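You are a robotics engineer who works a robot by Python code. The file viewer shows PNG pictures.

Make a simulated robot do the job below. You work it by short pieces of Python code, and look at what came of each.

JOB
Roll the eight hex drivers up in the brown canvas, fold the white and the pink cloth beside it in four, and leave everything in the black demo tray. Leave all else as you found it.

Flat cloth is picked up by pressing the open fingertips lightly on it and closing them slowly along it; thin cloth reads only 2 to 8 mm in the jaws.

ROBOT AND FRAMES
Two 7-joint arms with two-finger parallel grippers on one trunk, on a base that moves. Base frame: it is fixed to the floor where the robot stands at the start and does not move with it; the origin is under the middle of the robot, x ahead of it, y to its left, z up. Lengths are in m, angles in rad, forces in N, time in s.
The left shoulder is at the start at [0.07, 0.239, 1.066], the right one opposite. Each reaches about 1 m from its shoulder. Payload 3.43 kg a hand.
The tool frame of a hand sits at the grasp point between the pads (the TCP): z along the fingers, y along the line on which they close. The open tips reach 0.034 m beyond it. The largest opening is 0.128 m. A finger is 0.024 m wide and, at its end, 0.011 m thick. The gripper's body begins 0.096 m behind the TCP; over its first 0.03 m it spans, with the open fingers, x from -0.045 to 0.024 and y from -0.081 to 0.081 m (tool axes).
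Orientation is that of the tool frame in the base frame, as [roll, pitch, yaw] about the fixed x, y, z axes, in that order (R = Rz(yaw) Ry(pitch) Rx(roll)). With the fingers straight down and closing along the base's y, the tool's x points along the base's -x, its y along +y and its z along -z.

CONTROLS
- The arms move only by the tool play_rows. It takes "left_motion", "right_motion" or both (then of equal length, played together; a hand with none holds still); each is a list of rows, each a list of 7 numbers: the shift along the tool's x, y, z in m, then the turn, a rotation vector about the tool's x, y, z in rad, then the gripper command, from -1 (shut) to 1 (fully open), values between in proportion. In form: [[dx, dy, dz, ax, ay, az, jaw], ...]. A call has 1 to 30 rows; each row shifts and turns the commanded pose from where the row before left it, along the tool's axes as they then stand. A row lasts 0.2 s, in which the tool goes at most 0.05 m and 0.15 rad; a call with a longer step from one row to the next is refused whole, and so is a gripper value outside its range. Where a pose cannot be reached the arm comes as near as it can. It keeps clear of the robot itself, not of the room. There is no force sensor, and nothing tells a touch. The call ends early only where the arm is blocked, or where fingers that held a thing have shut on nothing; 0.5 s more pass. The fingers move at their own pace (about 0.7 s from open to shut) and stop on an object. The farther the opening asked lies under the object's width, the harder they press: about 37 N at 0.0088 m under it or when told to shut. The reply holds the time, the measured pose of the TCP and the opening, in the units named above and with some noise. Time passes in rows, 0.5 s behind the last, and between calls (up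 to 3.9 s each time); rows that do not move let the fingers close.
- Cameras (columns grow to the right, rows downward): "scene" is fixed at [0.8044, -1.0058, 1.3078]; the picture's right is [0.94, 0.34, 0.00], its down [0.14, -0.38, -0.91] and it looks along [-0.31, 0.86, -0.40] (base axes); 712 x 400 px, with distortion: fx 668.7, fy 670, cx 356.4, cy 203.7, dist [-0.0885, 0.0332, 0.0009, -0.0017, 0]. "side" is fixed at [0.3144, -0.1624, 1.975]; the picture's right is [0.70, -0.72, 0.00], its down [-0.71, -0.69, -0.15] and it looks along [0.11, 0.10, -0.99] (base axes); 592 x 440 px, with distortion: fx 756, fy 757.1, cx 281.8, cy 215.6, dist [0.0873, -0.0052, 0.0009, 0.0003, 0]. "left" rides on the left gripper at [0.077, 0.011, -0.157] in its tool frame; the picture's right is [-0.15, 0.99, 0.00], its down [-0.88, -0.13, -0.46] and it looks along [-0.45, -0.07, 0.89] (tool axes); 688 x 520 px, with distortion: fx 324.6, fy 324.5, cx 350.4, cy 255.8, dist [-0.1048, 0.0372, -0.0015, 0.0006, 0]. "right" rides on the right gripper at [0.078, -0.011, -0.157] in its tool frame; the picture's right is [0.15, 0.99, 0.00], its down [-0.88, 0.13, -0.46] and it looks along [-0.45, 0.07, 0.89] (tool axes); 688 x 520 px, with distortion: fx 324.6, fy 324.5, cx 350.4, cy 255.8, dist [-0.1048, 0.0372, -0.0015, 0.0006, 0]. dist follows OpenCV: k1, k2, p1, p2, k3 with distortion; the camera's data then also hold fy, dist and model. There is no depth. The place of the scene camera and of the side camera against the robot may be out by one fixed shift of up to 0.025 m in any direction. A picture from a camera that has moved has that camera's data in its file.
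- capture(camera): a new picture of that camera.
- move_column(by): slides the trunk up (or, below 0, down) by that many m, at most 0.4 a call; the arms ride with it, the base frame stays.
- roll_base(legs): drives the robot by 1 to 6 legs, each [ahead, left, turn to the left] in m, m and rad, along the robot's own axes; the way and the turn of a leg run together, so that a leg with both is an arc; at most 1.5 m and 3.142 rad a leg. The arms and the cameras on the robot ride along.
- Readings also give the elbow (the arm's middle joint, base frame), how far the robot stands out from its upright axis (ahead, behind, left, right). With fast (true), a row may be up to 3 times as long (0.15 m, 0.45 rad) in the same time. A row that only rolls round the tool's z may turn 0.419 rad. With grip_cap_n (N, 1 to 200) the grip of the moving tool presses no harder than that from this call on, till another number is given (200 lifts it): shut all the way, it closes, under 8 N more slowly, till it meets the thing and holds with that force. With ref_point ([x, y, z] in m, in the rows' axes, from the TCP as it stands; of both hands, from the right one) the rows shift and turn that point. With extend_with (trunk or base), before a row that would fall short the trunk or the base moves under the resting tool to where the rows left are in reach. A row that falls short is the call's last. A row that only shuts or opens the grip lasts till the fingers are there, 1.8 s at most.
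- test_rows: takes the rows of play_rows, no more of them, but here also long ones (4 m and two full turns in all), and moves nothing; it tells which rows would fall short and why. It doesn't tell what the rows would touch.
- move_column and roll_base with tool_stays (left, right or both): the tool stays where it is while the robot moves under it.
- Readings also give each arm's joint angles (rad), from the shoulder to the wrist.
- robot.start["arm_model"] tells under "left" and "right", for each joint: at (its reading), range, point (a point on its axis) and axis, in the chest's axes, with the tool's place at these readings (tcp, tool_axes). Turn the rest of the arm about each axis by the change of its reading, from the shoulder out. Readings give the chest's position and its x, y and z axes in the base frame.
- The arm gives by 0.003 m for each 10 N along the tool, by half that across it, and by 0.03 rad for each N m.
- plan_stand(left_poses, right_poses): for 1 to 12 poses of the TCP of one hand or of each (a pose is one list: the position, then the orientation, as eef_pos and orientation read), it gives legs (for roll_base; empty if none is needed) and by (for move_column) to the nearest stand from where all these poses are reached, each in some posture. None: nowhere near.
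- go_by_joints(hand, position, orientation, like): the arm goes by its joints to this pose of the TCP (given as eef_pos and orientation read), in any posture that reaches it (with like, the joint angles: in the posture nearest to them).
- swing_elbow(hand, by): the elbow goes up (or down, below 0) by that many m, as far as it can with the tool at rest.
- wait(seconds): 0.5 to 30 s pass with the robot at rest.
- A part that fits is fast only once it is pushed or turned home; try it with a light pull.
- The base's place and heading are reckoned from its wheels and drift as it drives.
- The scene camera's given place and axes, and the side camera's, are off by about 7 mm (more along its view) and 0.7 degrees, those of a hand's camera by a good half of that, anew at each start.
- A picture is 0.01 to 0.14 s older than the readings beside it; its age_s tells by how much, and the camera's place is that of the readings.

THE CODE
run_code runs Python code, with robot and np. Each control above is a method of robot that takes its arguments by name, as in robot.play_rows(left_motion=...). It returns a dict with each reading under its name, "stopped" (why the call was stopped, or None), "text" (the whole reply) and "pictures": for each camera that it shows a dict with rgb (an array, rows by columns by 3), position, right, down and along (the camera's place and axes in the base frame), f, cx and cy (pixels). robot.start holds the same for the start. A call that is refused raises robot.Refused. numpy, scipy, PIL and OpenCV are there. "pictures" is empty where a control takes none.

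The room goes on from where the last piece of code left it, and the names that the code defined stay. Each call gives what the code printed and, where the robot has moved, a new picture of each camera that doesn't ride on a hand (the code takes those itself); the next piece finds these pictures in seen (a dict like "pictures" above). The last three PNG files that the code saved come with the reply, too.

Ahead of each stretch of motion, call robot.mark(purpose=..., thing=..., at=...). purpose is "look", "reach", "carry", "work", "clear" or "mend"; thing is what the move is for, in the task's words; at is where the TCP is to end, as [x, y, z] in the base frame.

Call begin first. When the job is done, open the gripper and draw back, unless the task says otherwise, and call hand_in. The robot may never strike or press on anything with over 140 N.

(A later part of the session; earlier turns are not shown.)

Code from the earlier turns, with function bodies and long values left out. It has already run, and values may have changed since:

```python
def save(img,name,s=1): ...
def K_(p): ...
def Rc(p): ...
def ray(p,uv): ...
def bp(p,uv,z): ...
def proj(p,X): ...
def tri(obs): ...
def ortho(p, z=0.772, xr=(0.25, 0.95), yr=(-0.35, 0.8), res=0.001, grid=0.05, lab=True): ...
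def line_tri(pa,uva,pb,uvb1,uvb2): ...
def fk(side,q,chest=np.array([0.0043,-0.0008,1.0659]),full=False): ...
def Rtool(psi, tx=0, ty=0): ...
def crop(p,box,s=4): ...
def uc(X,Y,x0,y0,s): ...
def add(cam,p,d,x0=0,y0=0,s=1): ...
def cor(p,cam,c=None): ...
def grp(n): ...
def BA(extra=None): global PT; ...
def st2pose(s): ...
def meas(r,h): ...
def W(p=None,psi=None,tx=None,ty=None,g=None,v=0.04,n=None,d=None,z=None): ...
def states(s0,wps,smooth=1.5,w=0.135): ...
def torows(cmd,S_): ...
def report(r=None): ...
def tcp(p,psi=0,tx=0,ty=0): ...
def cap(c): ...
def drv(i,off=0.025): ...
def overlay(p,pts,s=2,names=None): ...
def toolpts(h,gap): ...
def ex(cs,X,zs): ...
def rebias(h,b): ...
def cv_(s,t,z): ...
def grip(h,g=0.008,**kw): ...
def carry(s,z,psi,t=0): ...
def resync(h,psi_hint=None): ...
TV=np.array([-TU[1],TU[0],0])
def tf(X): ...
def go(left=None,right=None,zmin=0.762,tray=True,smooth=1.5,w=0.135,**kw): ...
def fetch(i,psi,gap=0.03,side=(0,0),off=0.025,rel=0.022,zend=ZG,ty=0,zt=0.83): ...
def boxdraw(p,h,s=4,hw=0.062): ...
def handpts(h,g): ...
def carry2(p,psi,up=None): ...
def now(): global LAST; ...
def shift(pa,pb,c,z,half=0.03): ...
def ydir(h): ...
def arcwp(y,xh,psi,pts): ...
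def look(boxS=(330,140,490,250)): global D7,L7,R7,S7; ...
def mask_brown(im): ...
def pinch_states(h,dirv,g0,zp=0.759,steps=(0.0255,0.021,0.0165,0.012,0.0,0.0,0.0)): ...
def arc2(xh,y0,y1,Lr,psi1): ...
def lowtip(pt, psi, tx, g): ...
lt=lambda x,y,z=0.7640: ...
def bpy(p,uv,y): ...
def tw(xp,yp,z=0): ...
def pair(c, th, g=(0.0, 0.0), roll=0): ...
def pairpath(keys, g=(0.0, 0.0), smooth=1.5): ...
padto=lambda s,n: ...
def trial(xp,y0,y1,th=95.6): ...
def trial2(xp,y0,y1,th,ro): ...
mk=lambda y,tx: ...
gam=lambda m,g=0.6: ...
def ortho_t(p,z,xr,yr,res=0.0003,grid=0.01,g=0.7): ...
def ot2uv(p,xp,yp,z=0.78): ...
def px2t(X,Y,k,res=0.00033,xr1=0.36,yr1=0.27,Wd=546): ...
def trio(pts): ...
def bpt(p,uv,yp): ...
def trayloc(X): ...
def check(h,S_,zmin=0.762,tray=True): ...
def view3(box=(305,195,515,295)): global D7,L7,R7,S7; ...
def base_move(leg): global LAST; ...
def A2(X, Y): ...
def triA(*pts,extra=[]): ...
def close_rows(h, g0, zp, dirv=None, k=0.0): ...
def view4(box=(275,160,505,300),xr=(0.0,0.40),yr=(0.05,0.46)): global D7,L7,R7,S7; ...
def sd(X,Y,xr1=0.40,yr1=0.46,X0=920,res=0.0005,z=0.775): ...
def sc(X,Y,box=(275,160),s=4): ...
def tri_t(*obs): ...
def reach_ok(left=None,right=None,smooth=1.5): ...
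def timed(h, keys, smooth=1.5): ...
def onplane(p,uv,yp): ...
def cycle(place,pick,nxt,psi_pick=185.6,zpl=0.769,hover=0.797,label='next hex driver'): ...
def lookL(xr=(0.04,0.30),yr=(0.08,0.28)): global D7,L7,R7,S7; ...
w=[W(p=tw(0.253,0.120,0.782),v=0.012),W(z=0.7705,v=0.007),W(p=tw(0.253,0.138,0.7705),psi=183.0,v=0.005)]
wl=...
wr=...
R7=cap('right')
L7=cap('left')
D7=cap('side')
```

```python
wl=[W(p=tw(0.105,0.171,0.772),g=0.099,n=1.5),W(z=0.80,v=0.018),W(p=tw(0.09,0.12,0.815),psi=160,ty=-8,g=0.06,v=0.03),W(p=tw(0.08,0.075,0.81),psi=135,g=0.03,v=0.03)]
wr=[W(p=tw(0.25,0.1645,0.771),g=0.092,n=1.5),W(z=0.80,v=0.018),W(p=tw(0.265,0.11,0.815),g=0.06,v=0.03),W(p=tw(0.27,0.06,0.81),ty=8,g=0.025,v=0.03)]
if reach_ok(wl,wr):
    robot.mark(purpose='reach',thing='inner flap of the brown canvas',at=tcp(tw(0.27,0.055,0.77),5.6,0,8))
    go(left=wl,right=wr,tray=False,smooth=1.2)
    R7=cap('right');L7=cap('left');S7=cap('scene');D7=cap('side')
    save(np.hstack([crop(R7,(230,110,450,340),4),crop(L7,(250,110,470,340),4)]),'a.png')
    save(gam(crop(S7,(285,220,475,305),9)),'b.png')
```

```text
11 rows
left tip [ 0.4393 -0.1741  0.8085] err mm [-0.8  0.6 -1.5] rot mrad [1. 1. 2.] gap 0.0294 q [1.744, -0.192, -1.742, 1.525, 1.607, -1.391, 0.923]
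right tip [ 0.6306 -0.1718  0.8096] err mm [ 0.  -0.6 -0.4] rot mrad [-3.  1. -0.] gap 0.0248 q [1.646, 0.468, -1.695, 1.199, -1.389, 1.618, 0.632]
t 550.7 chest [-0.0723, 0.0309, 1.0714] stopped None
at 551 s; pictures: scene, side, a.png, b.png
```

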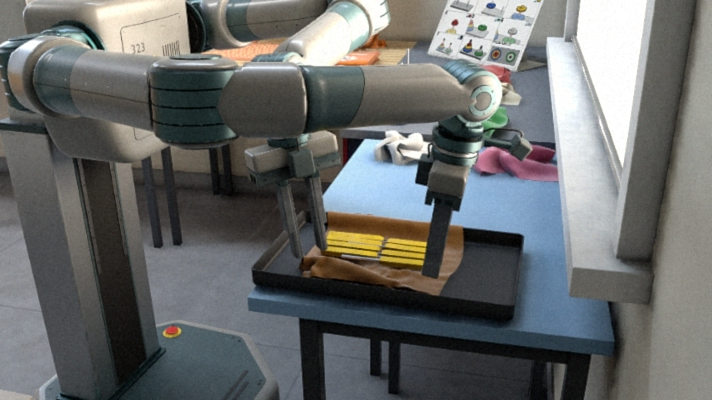

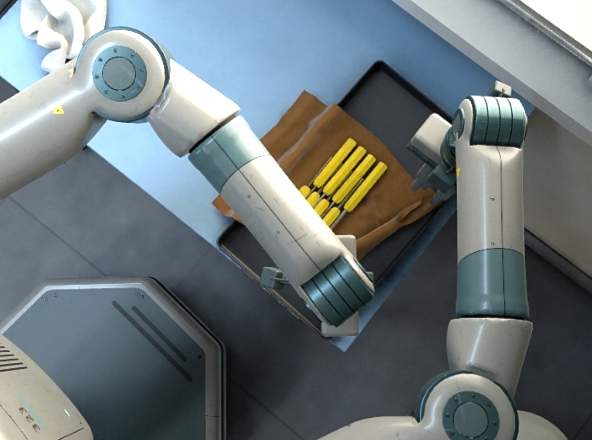

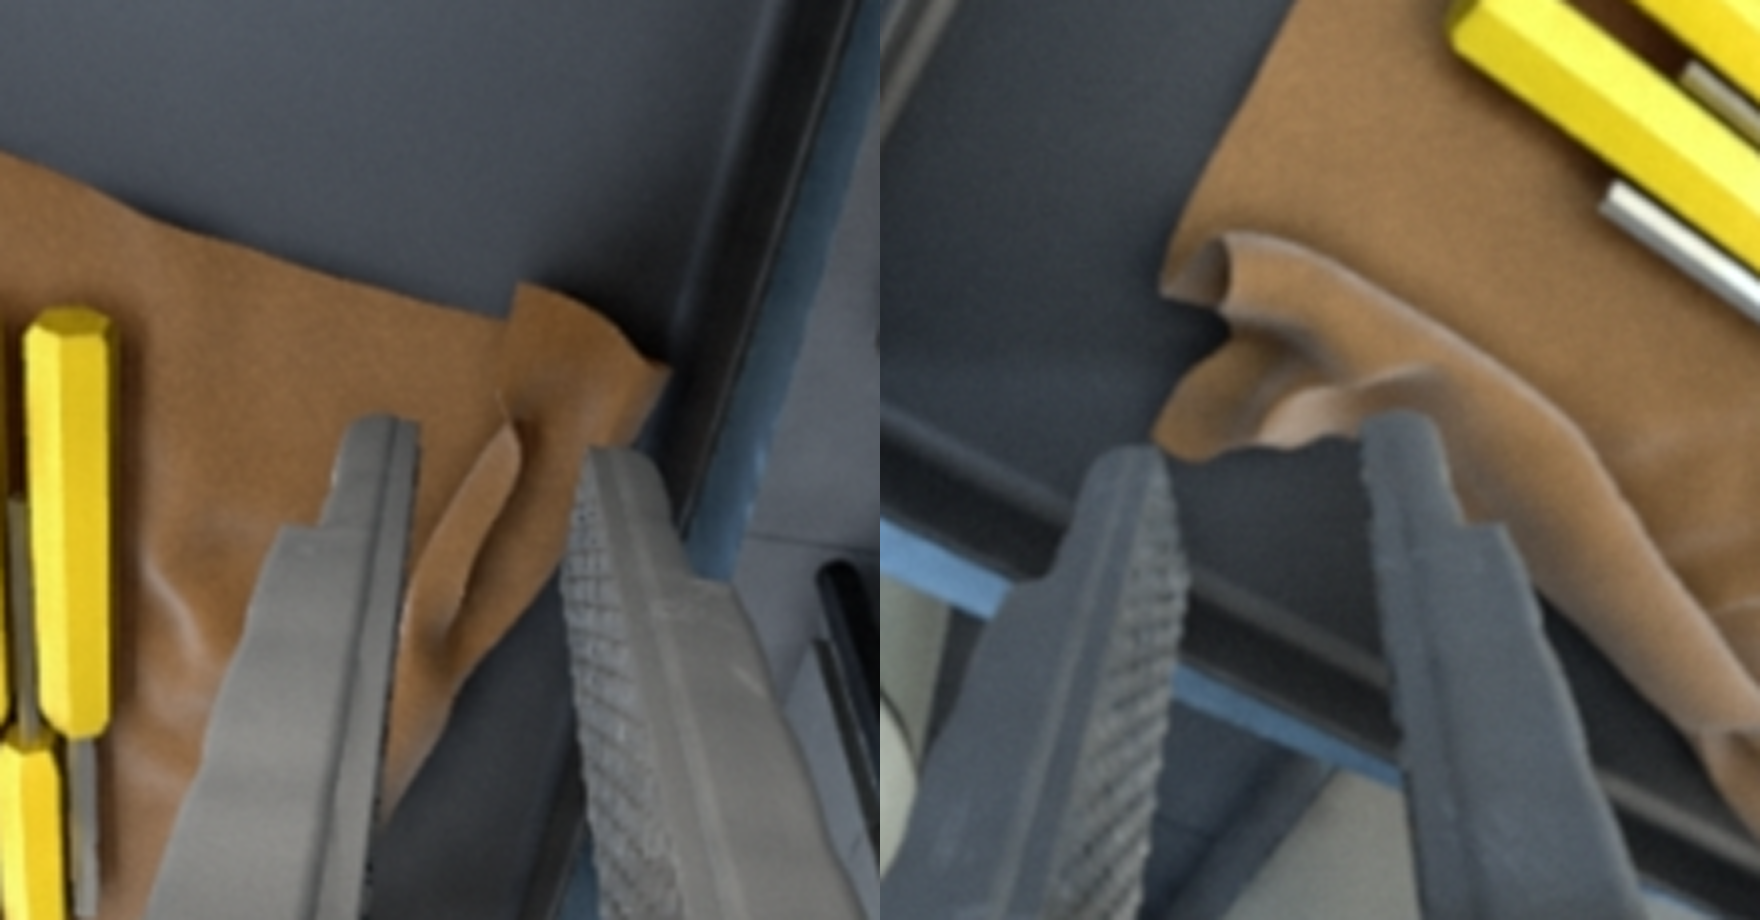

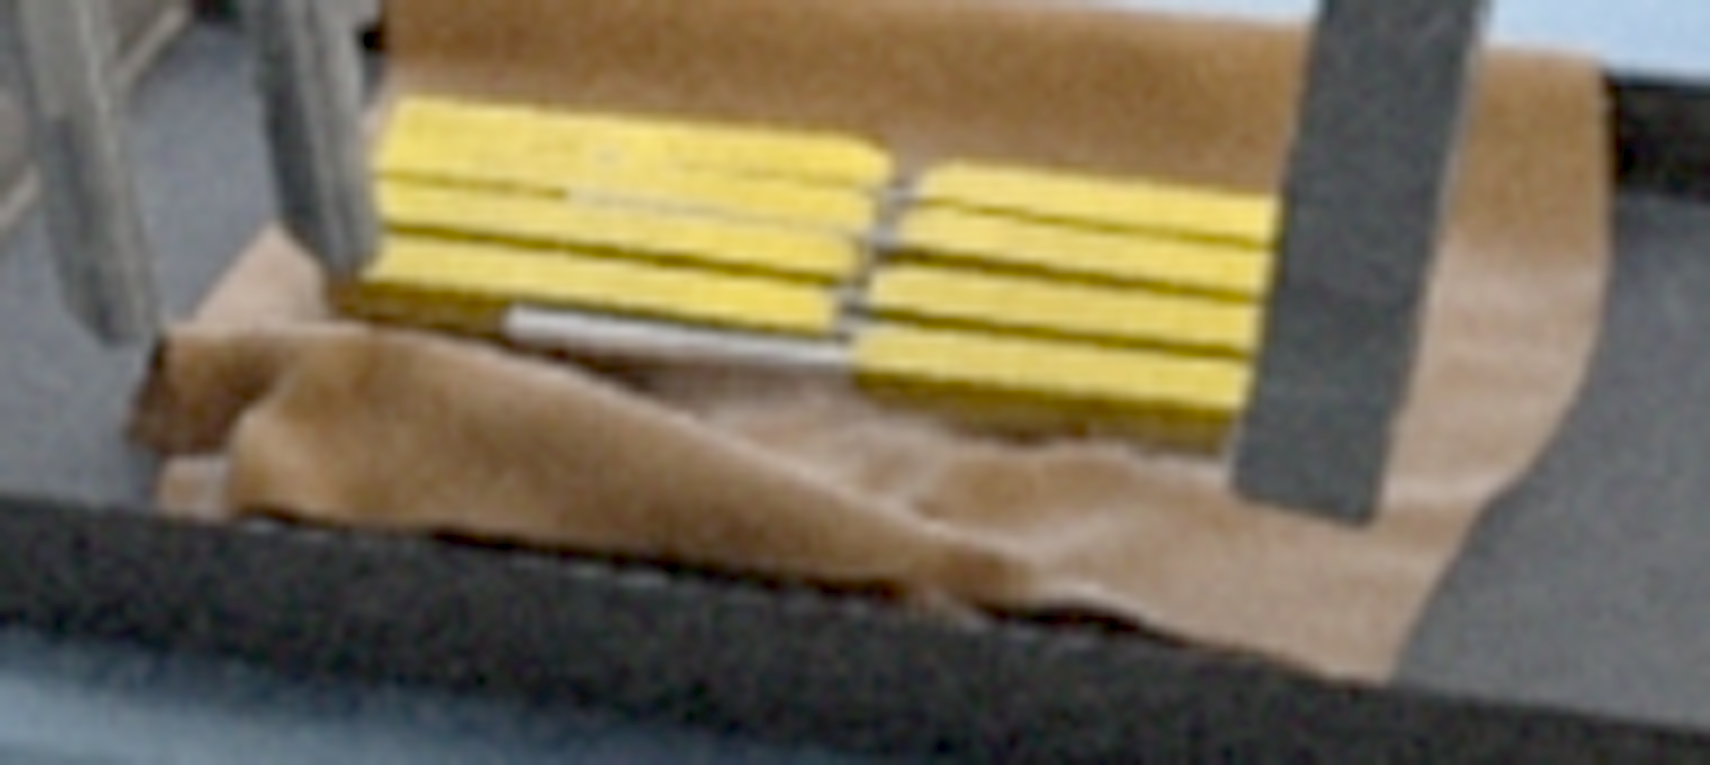

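```python
save(np.hstack([ortho_t(R7,0.768,(0.21,0.31),(0.01,0.11),res=0.000125,grid=0.01),ortho_t(L7,0.768,(0.04,0.14),(0.03,0.13),res=0.000125,grid=0.01)]),'a.png')
print(tf(np.array(R7['position'])),tf(np.array(L7['position'])))
for nm,(X,Y) in dict(corner=(518,283),fold=(668,370),zf=(510,423)).items():
    print(nm,[tf(bp(R7,uc(X,Y,230,110,4),z)).round(4)[:2] for z in(0.766,0.772,0.78)])
for nm,(X,Y) in dict(tab=(1155,440),pleat0=(1260,440),pleat1=(1430,370),crest=(1228,235),foot=(1163,292)).items():
    print(nm,[tf(bp(L7,uc(X-880,Y,250,110,4),z)).round(4)[:2] for z in(0.766,0.775,0.785)])
print(tri_t((L7,uc(1228-880,235,250,110,4)),(S7,uc(163,335,285,220,9))), tri_t((L7,uc(1163-880,292,250,110,4)),(S7,uc(128,438,285,220,9))))
```

```text
[0.3749 0.0712 0.9851] [0.0138 0.149  0.9869]
corner [array([0.2893, 0.0594]), array([0.2916, 0.0597]), array([0.2947, 0.0602])]
fold [array([0.277 , 0.0295]), array([0.2796, 0.0306]), array([0.2832, 0.0322])]
zf [array([0.2614, 0.0565]), array([0.2645, 0.0569]), array([0.2687, 0.0574])]
tab [array([0.0679, 0.0594]), array([0.0657, 0.0631]), array([0.0633, 0.0672])]
pleat0 [array([0.0852, 0.0689]), array([0.0823, 0.0721]), array([0.0791, 0.0757])]
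pleat1 [array([0.1057, 0.0964]), array([0.1019, 0.0985]), array([0.0978, 0.1009])]
crest [array([0.0602, 0.0997]), array([0.0583, 0.1017]), array([0.0562, 0.104 ])]
foot [array([0.0554, 0.0853]), array([0.0537, 0.0879]), array([0.0518, 0.0908])]
(array([0.0556, 0.1026, 0.7813]), [(np.float64(-2.2), np.float64(-0.3)), (np.float64(0.9), np.float64(-0.2))]) (array([0.0537, 0.0858, 0.7691]), [(np.float64(-1.7), np.float64(-0.3)), (np.float64(0.7), np.float64(-0.1))])
at 551 s; pictures: a.png
```

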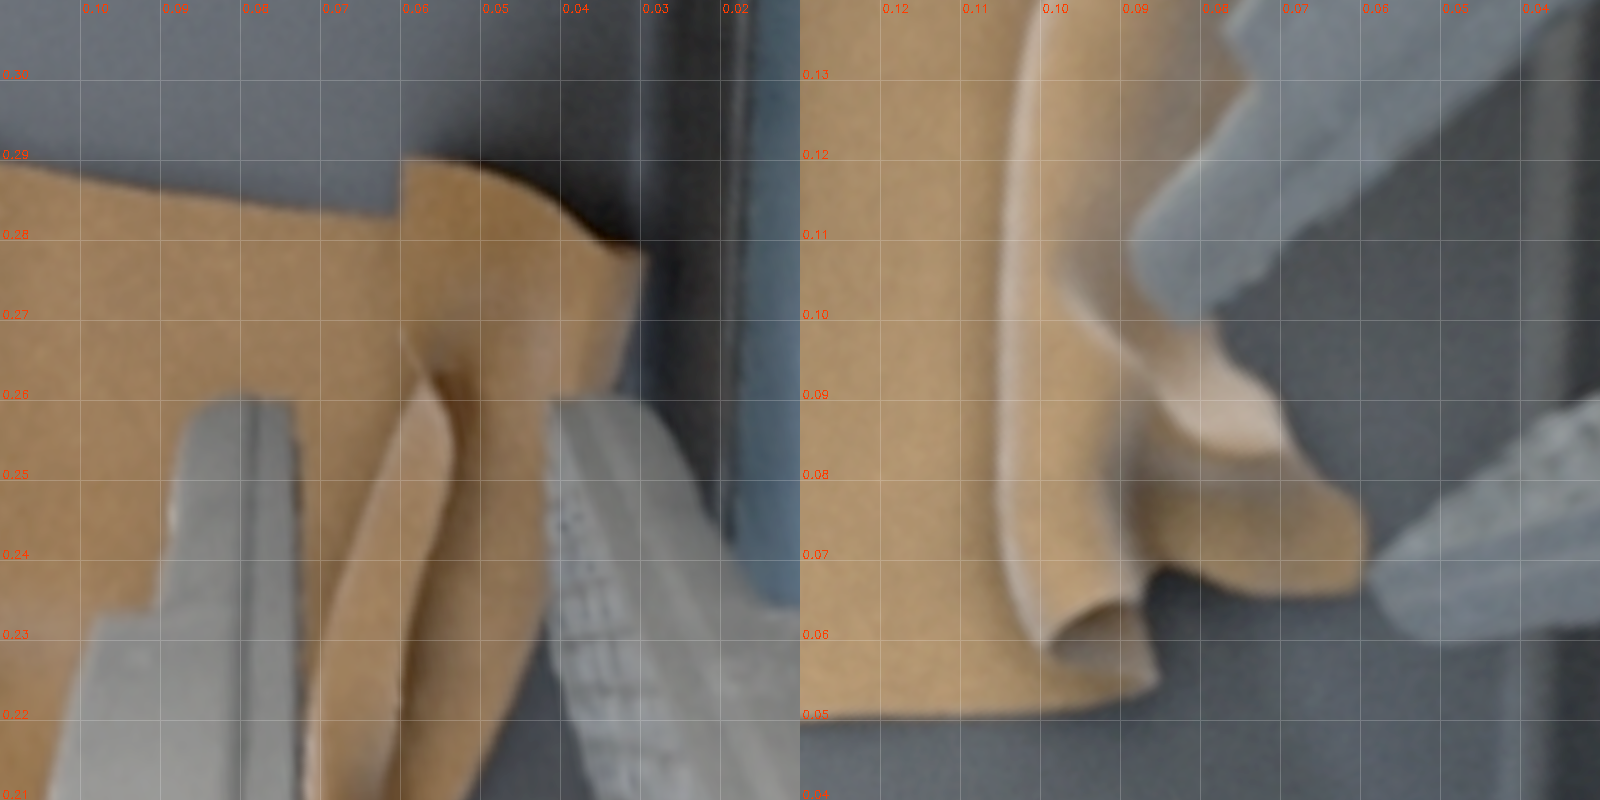

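```python
wl=[W(p=tw(0.085,0.068,0.79),psi=100,ty=-2,g=0.0245,v=0.012),W(z=0.773,v=0.01),W(z=0.7642,v=0.006)]
wr=[W(p=tw(0.252,0.0615,0.79),ty=2,g=0.022,v=0.008),W(z=0.775,v=0.007),W(z=0.7675,v=0.004)]
if reach_ok(wl,wr):
    go(left=wl,right=wr,tray=False,zmin=0.7605,smooth=1)
    R8=cap('right');L8=cap('left')
    sl_=close_rows('left',0.0245,0.7642,dirv=[0,0,0]); sr_=close_rows('right',0.022,0.7675,dirv=-TV*0.8)
    go(left=sl_,right=sr_,tray=False,zmin=0.7605)
    R7=cap('right');L7=cap('left')
    save(np.vstack([np.hstack([crop(R8,(250,130,470,300),3),crop(L8,(230,130,450,300),3)]),np.hstack([crop(R7,(250,130,470,300),3),crop(L7,(230,130,450,300),3)])]),'a.png')
```

```text
9 rows
left tip [ 0.4453 -0.1807  0.7655] err mm [-0.5  0.5  1.3] rot mrad [-0.  0. -1.] gap 0.0238 q [1.639, -0.209, -1.745, 1.395, 1.632, -1.393, 0.194]
right tip [ 0.6123 -0.172   0.7674] err mm [-0.2 -0.6 -0.1] rot mrad [-0.  2.  2.] gap 0.0218 q [1.604, 0.557, -1.714, 1.419, -1.499, 1.475, 0.761]
t 553.1 chest [-0.073, 0.0312, 1.0706] stopped None
6 rows
left tip [ 0.4455 -0.1809  0.7653] err mm [-0.3  0.4  0.5] rot mrad [-2. -1. -3.] gap 0.0026 q [1.639, -0.209, -1.745, 1.398, 1.628, -1.393, 0.195]
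right tip [ 0.6133 -0.1797  0.7676] err mm [ 0.1 -0.6 -0.5] rot mrad [-3.  3.  1.] gap 0.002 q [1.606, 0.565, -1.714, 1.417, -1.501, 1.478, 0.749]
t 559.4 chest [-0.0726, 0.0309, 1.0705] stopped None
at 559 s; pictures: scene, side, a.png
```

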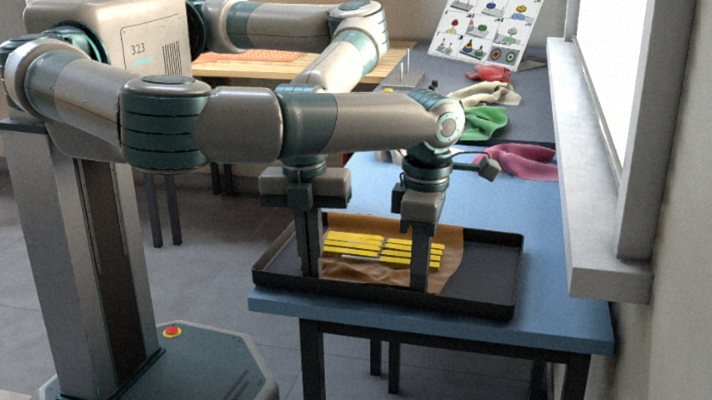

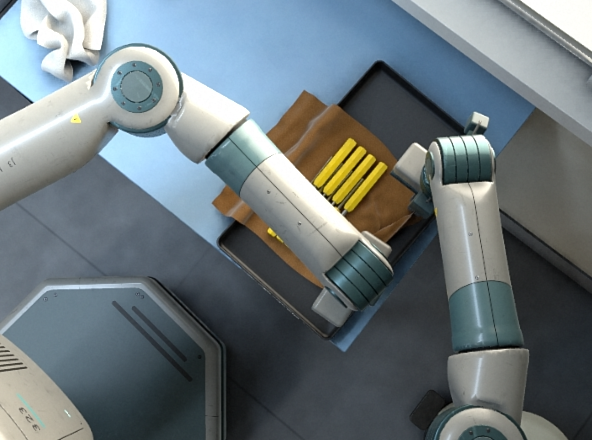

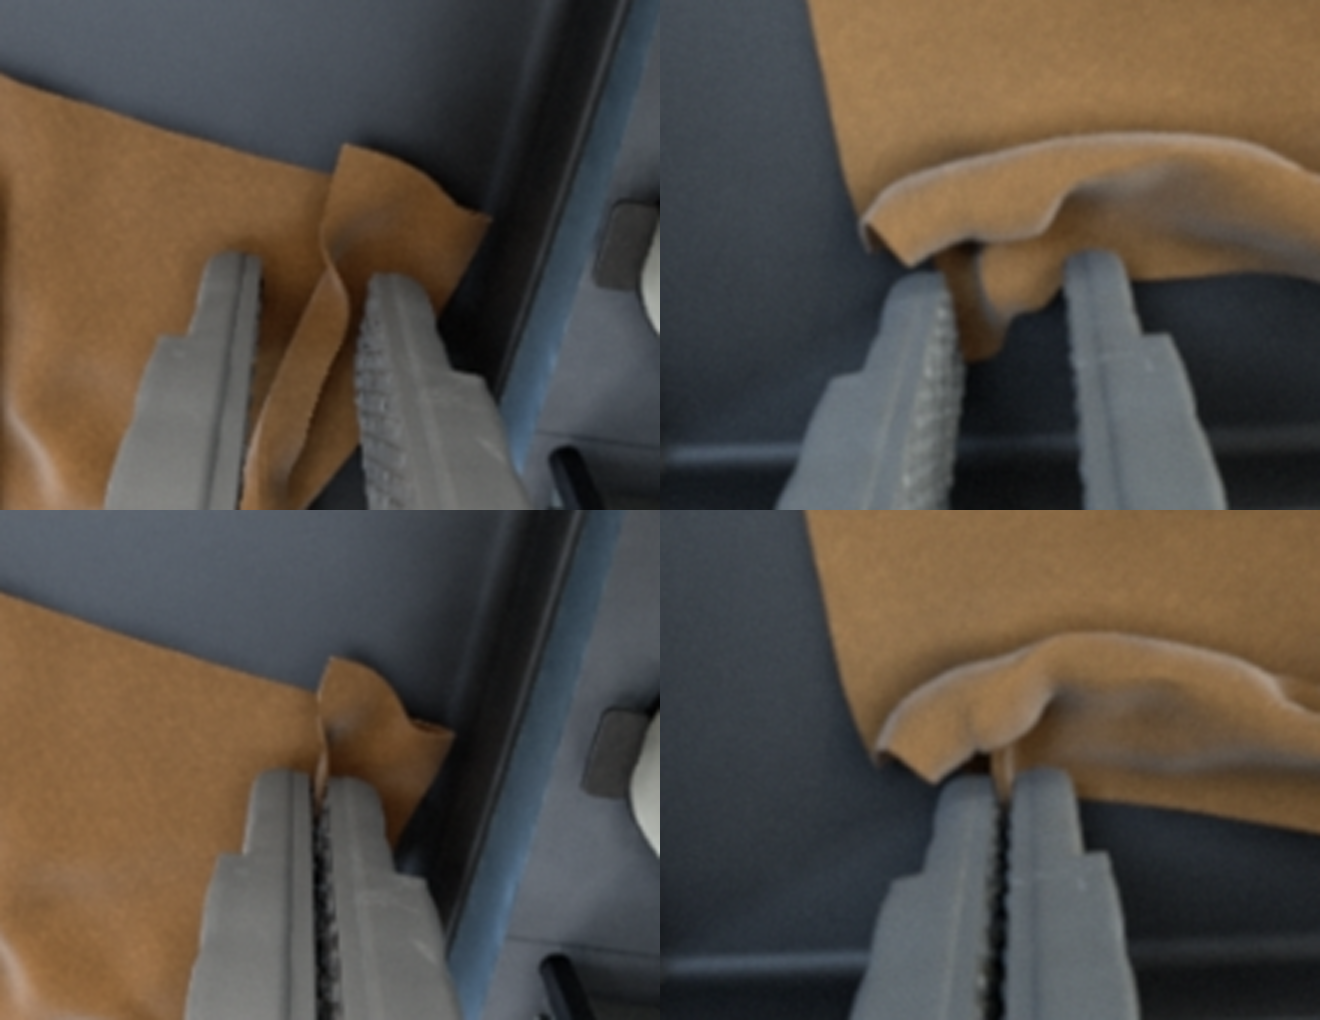

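```python
KL=[((0.083,0.062,0.795),-3,3),((0.079,0.075,0.832),-7,2.5),((0.077,0.105,0.858),-12,2.5)]
KR=[((0.253,0.056,0.795),-3,3),((0.255,0.072,0.830),-7,2.5),((0.256,0.102,0.856),-12,2.5)]
sl_=timed('left',[(W(p=tw(*p),tx=t,psi=98),n) for p,t,n in KL]); sr_=timed('right',[(W(p=tw(*p),tx=t),n) for p,t,n in KR])
if reach_ok(sl_,sr_):
    robot.mark(purpose='work',thing='inner flap of the brown canvas',at=tcp(tw(0.256,0.224,0.775),5.6,-30,2))
    go(left=sl_,right=sr_,tray=False,zmin=0.7605)
    R7=cap('right');L7=cap('left');S7=cap('scene');D7=cap('side')
    save(np.hstack([R7['rgb'][:400],L7['rgb'][:400]]),'a.png',1.35)
    save(gam(crop(S7,(285,180,485,305),8)),'b.png')
```

```text
10 rows
left tip [ 0.4337 -0.1447  0.8568] err mm [-0.7  0.5 -1.2] rot mrad [-2. -7. -1.] gap 0.0026 q [1.721, 0.021, -1.6, 1.693, 1.649, -1.319, 0.237]
right tip [ 0.6116 -0.1306  0.8555] err mm [-0.9  0.1 -0.5] rot mrad [-1.  3. -1.] gap 0.002 q [1.749, 0.377, -1.737, 1.36, -1.482, 1.702, 0.869]
t 561.9 chest [-0.0722, 0.0318, 1.0703] stopped None
at 562 s; pictures: scene, side, a.png, b.png
```

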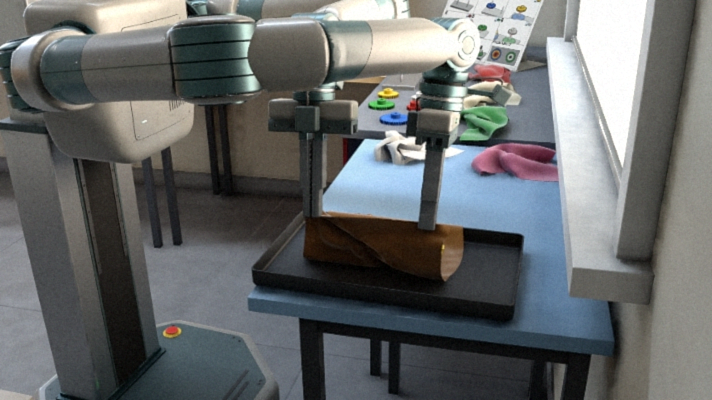

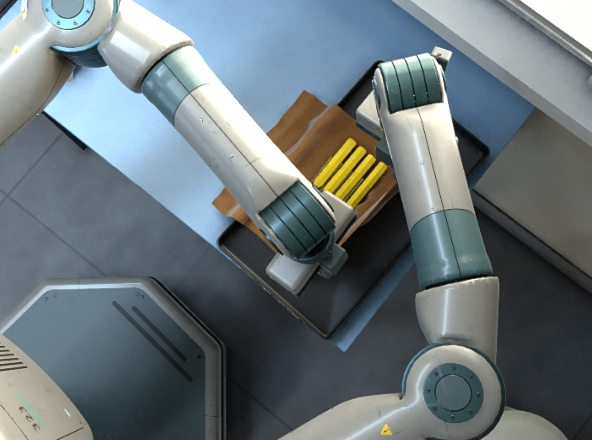

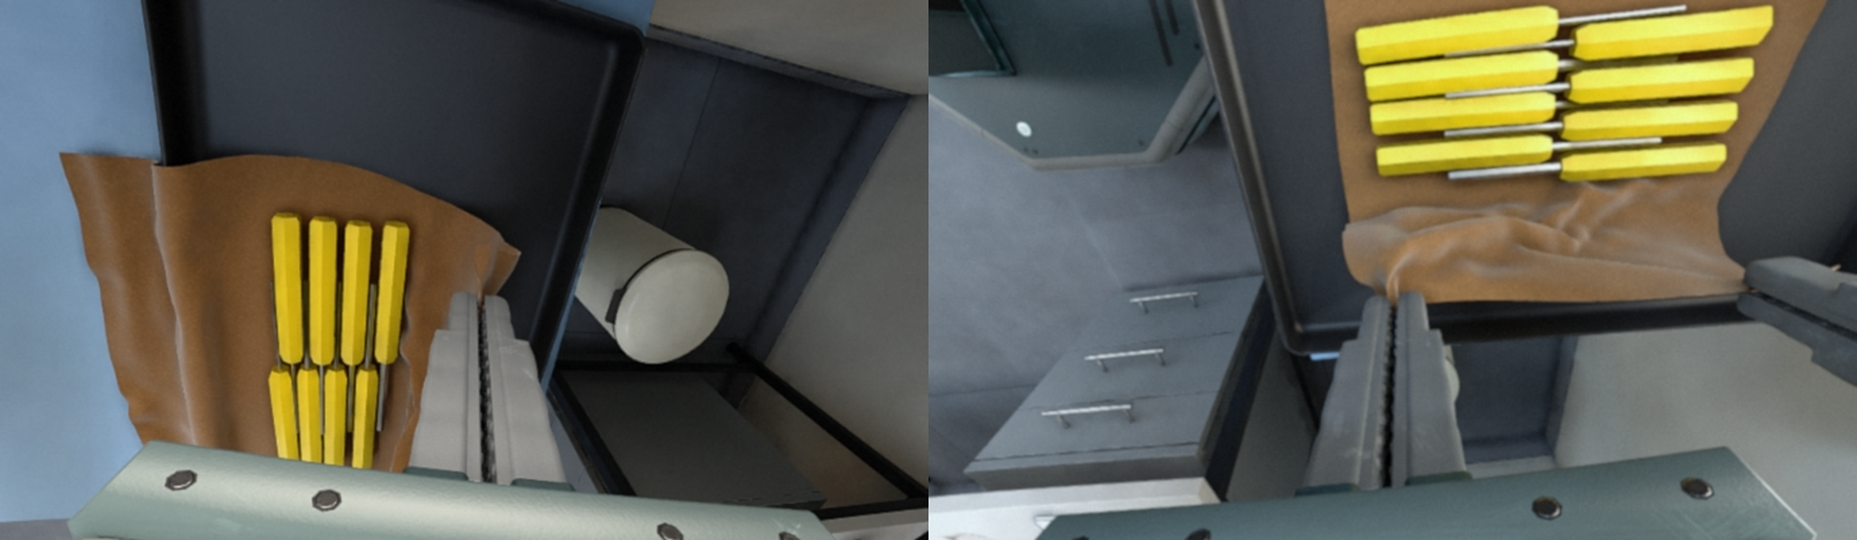

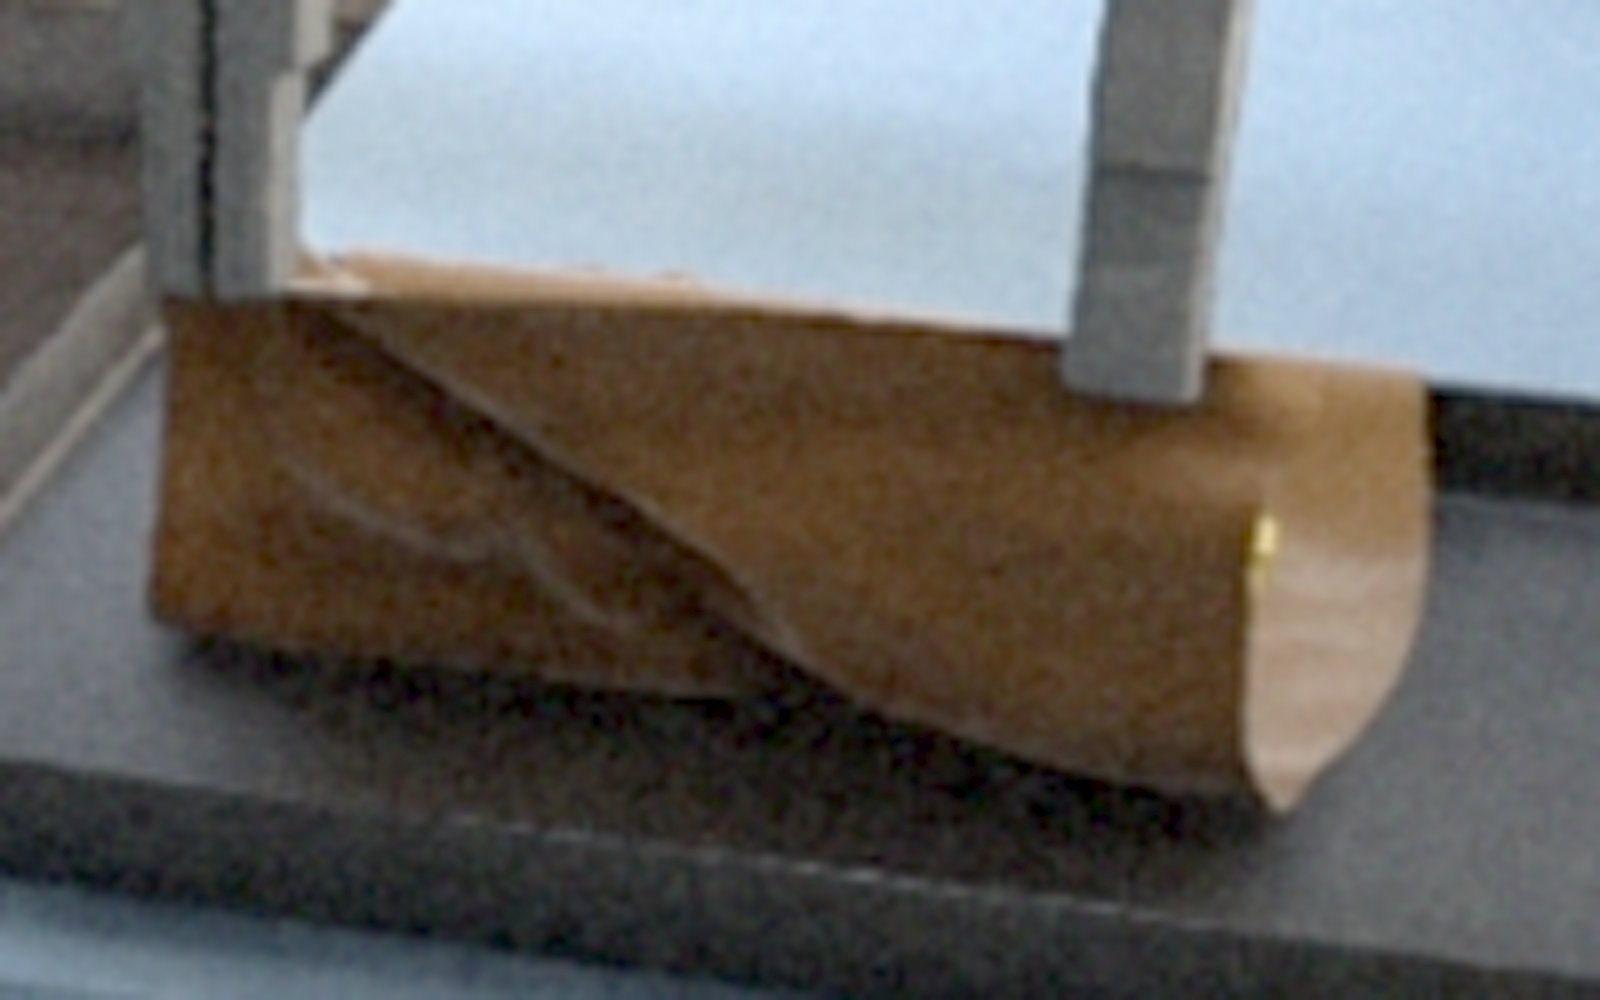

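```python
KL=[((0.079,0.150,0.867),-18,2.3),((0.080,0.195,0.853),-24,2.3),((0.080,0.224,0.822),-28,2.3),((0.080,0.233,0.795),-30,2.5)]
KR=[((0.256,0.150,0.876),-17,2.3),((0.256,0.200,0.862),-21,2.3),((0.256,0.232,0.826),-24,2.3),((0.256,0.234,0.795),-25,2.5)]
sl_=timed('left',[(W(p=tw(*p),tx=t),n) for p,t,n in KL]); sr_=timed('right',[(W(p=tw(*p),tx=t),n) for p,t,n in KR])
if reach_ok(sl_,sr_):
    go(left=sl_,right=sr_,tray=False,zmin=0.7605)
    R7=cap('right');L7=cap('left');S7=cap('scene');D7=cap('side')
    save(np.hstack([R7['rgb'][:400],L7['rgb'][:400]]),'a.png',1.35)
    save(np.hstack([gam(crop(S7,(300,180,485,290),6))[:650],ortho_t(D7,0.78,(0.03,0.315),(0.07,0.33),res=0.000438,grid=0.02)[:650]]),'b.png')
```

```text
11 rows
left tip [ 0.4243 -0.0167  0.7937] err mm [-0.4  0.8 -1.3] rot mrad [-1. -1.  2.] gap 0.0026 q [1.491, 0.508, -1.592, 2.087, 1.431, -1.031, 0.159]
right tip [0.5998 0.0008 0.7942] err mm [-0.1 -0.  -0.7] rot mrad [ 4. -4.  0.] gap 0.002 q [1.67, -0.019, -1.854, 1.098, -1.525, 1.761, 0.988]
t 565.3 chest [-0.0722, 0.0336, 1.0707] stopped None
at 565 s; pictures: scene, side, a.png, b.png
```

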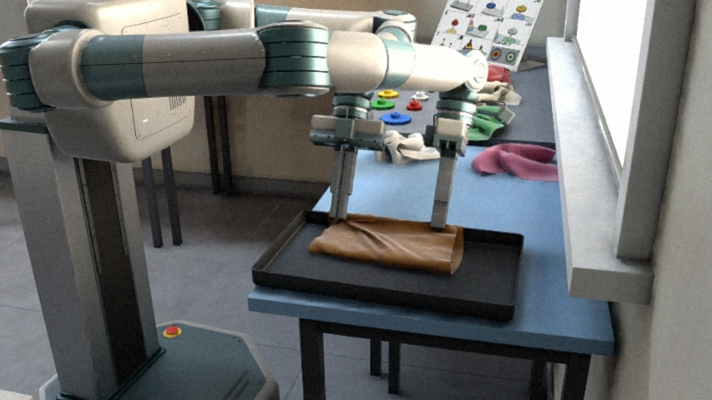

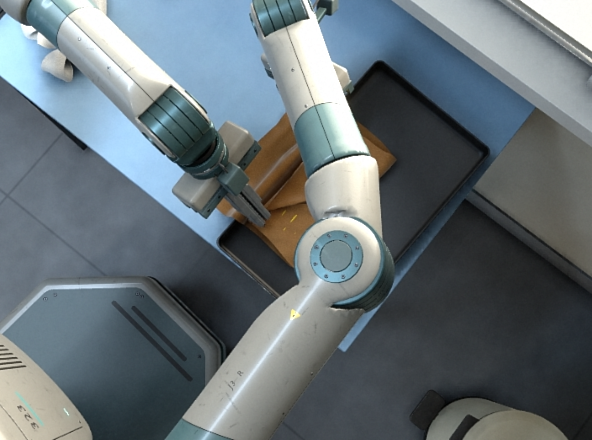

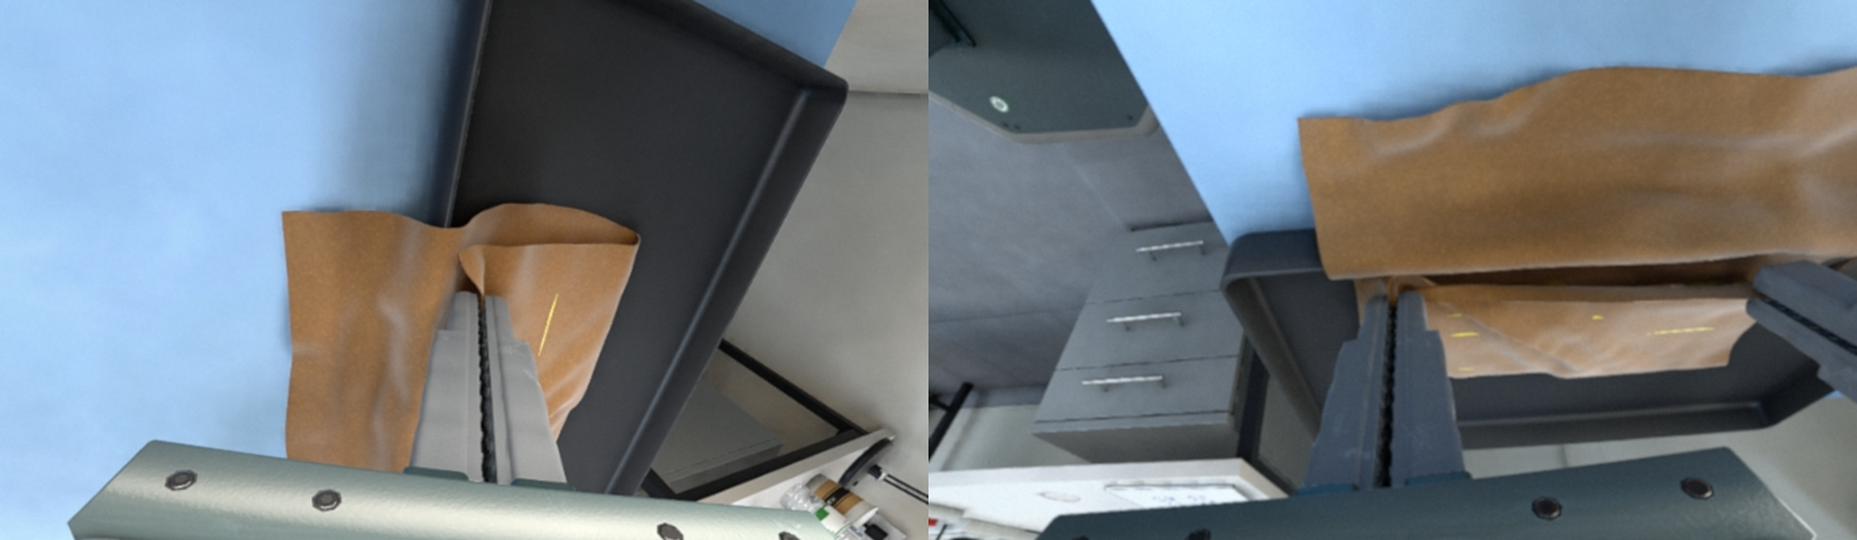

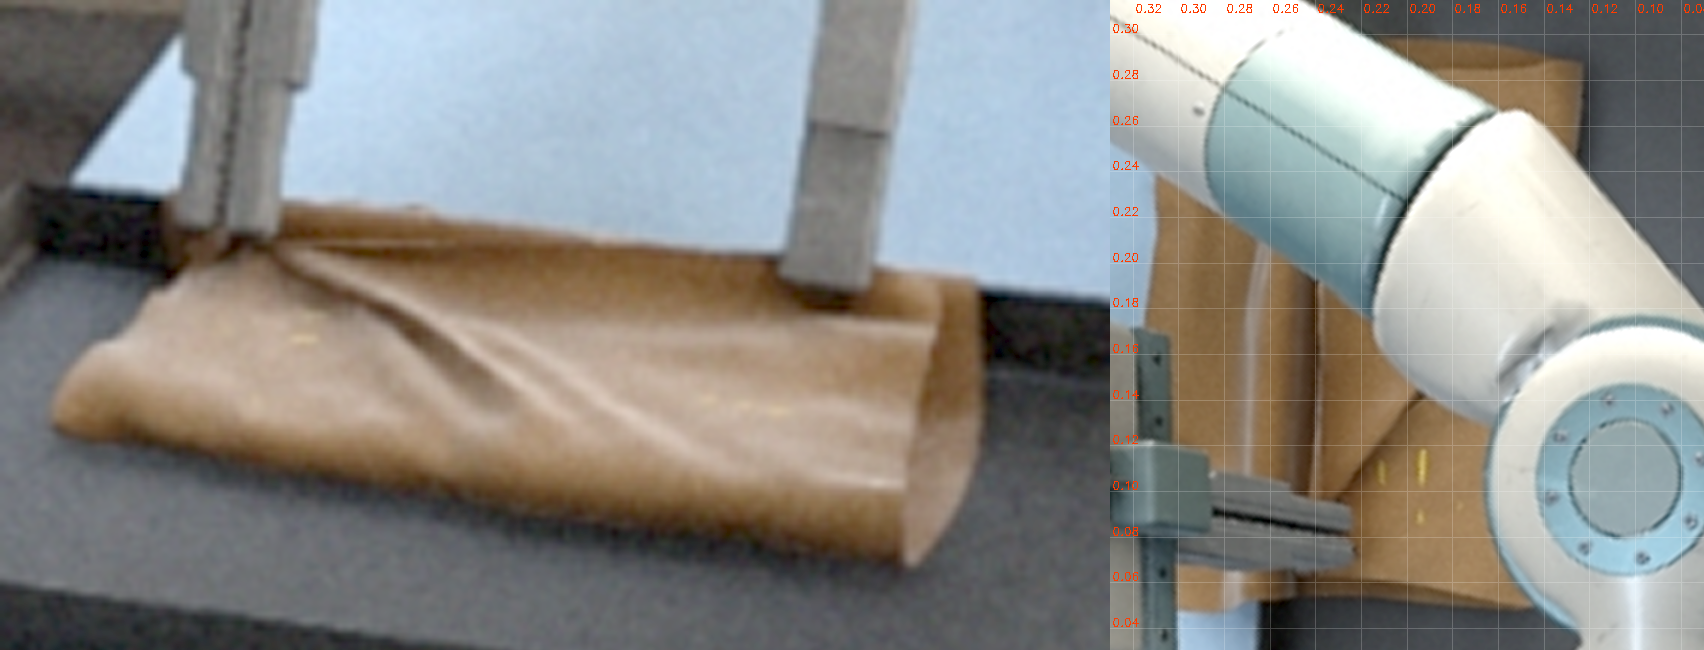

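```python
go(left=[W(p=tw(0.080,0.232,0.7765),v=0.007)],right=[W(p=tw(0.256,0.2225,0.774),v=0.008)],tray=False,smooth=1,quiet=True)
robot.mark(purpose='reach',thing='outer flap of the brown canvas',at=tcp(tw(0.268,0.315,0.759),96,0,0))
wl=[W(d=[0,0,0.0006],g=0.02,n=2),W(d=[0,0,0.0005],n=0.7),W(p=tw(0.08,0.247,0.81),tx=-25,v=0.018),W(p=tw(0.078,0.29,0.825),tx=-10,psi=96,g=0.03,v=0.025),W(p=tw(0.076,0.315,0.80),tx=0,ty=-3,v=0.02)]
wr=[W(p=tw(0.256,0.226,0.7775),g=0.0145,n=2),W(d=[0,0,0.0005],n=0.7),W(p=tw(0.256,0.24,0.812),tx=-20,v=0.018),W(p=tw(0.262,0.28,0.83),psi=50,tx=-8,g=0.03,v=0.025),W(p=tw(0.268,0.315,0.80),psi=94,tx=0,ty=0,v=0.02)]
if reach_ok(wl,wr):
    go(left=wl,right=wr,tray=False,smooth=1.2)
    R7=cap('right');L7=cap('left');S7=cap('scene');D7=cap('side')
    save(np.hstack([R7['rgb'][:400],L7['rgb'][:400]]),'a.png',1.35)
    save(np.hstack([gam(crop(S7,(300,180,485,290),6))[:650],ortho_t(D7,0.78,(0.03,0.315),(0.07,0.35),res=0.000438,grid=0.02)[:650]]),'b.png')
```

```text
18 rows
left tip [0.4119 0.0639 0.798 ] err mm [-0.7  0.4 -2. ] rot mrad [-5.  1. -1.] gap 0.03 q [1.71, 0.368, -1.737, 2.075, 1.574, -1.41, 0.227]
right tip [0.6045 0.082  0.7997] err mm [ 0.7 -0.3 -0.3] rot mrad [-4.  0.  1.] gap 0.029 q [1.609, 0.08, -1.634, 1.197, -1.518, 1.529, -0.522]
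t 570.7 chest [-0.0722, 0.0333, 1.0705] stopped None
at 571 s; pictures: scene, side, a.png, b.png
```

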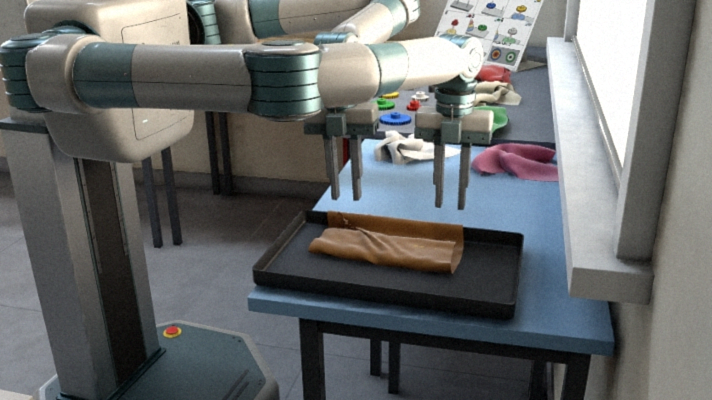

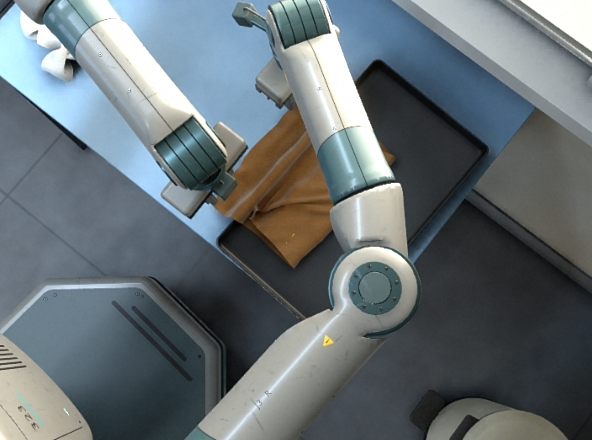

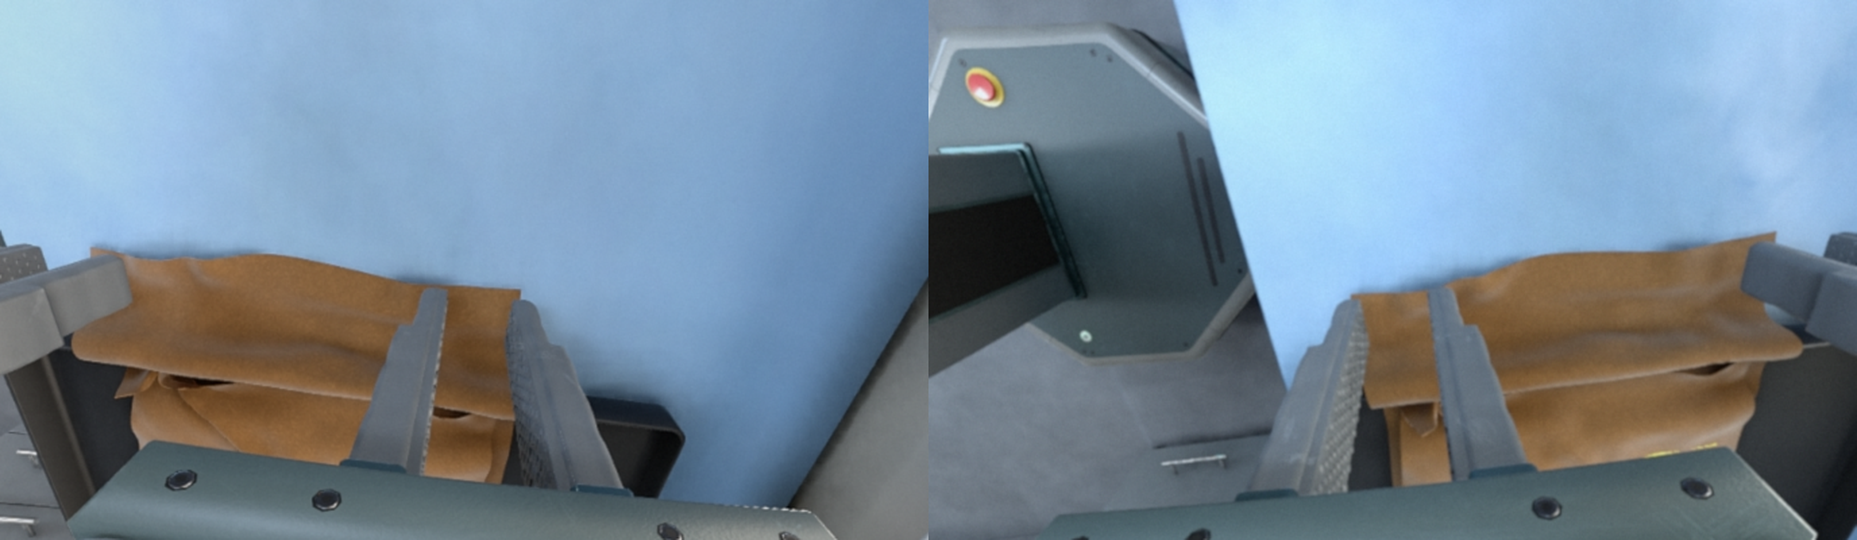

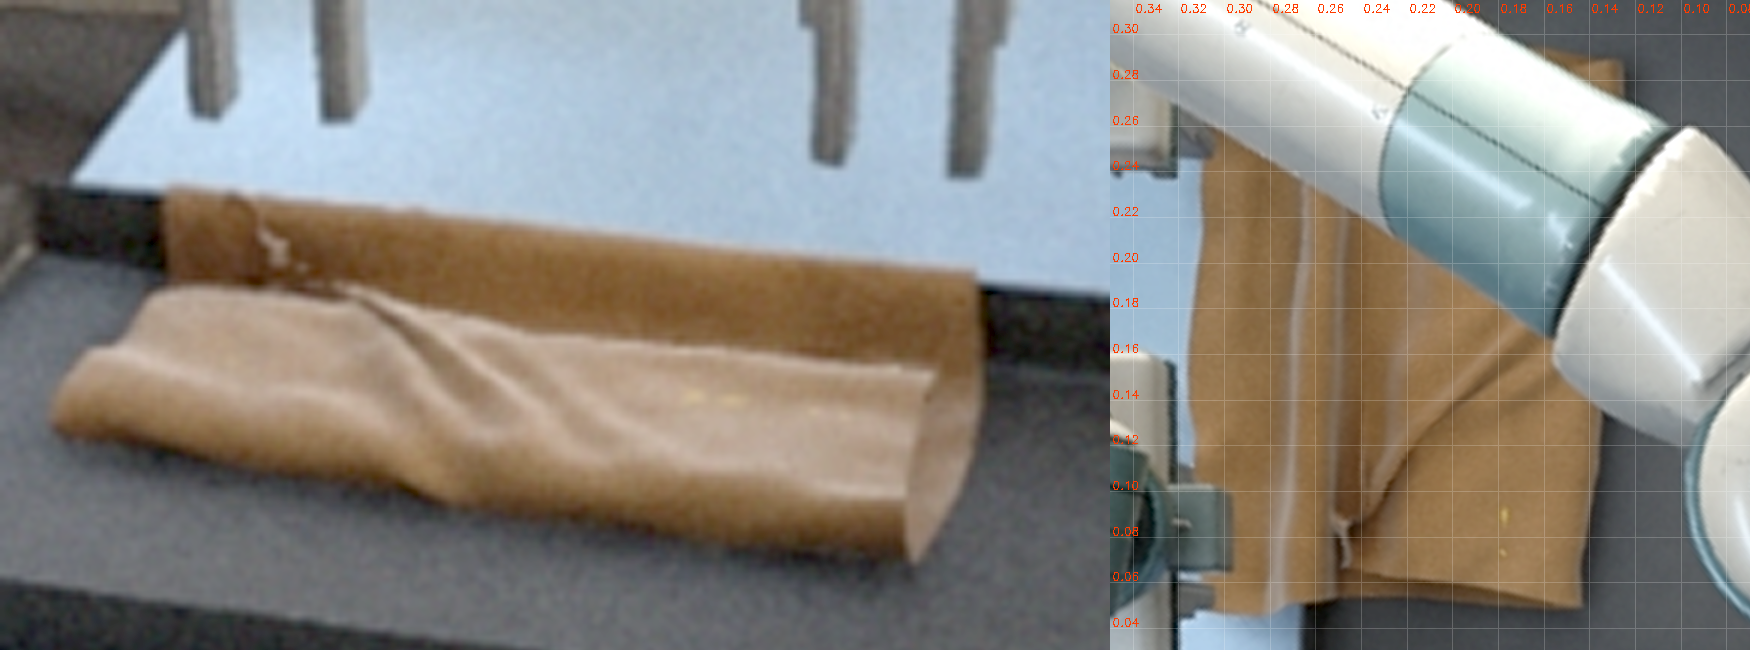

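```python
save(np.hstack([ortho_t(R7,0.762,(0.20,0.32),(0.24,0.36),res=0.00015,grid=0.01),ortho_t(L7,0.762,(0.03,0.15),(0.24,0.36),res=0.00015,grid=0.01)]),'a.png')
print(tri_t(A2(520,290),A2(1775,233)),tri_t(A2(92,247),A2(1352,294)),tri_t(A2(270,255),A2(1545,254)))
print(tri_t(A2(72,343),A2(1366,400)),tri_t(A2(513,417),A2(1801,350)))
```

```text
(array([0.2917, 0.3172, 0.7584]), [(np.float64(-0.1), np.float64(0.4)), (np.float64(-0.0), np.float64(-0.4))]) (array([0.0509, 0.3161, 0.7589]), [(np.float64(0.0), np.float64(-0.4)), (np.float64(0.1), np.float64(0.4))]) (array([0.1558, 0.3238, 0.7629]), [(np.float64(0.0), np.float64(-0.8)), (np.float64(0.1), np.float64(0.8))])
(array([0.0509, 0.2693, 0.7899]), [(np.float64(-0.5), np.float64(1.9)), (np.float64(-0.2), np.float64(-2.0))]) (array([0.295 , 0.2573, 0.792 ]), [(np.float64(0.1), np.float64(-1.3)), (np.float64(0.3), np.float64(1.2))])
at 571 s; pictures: a.png
```

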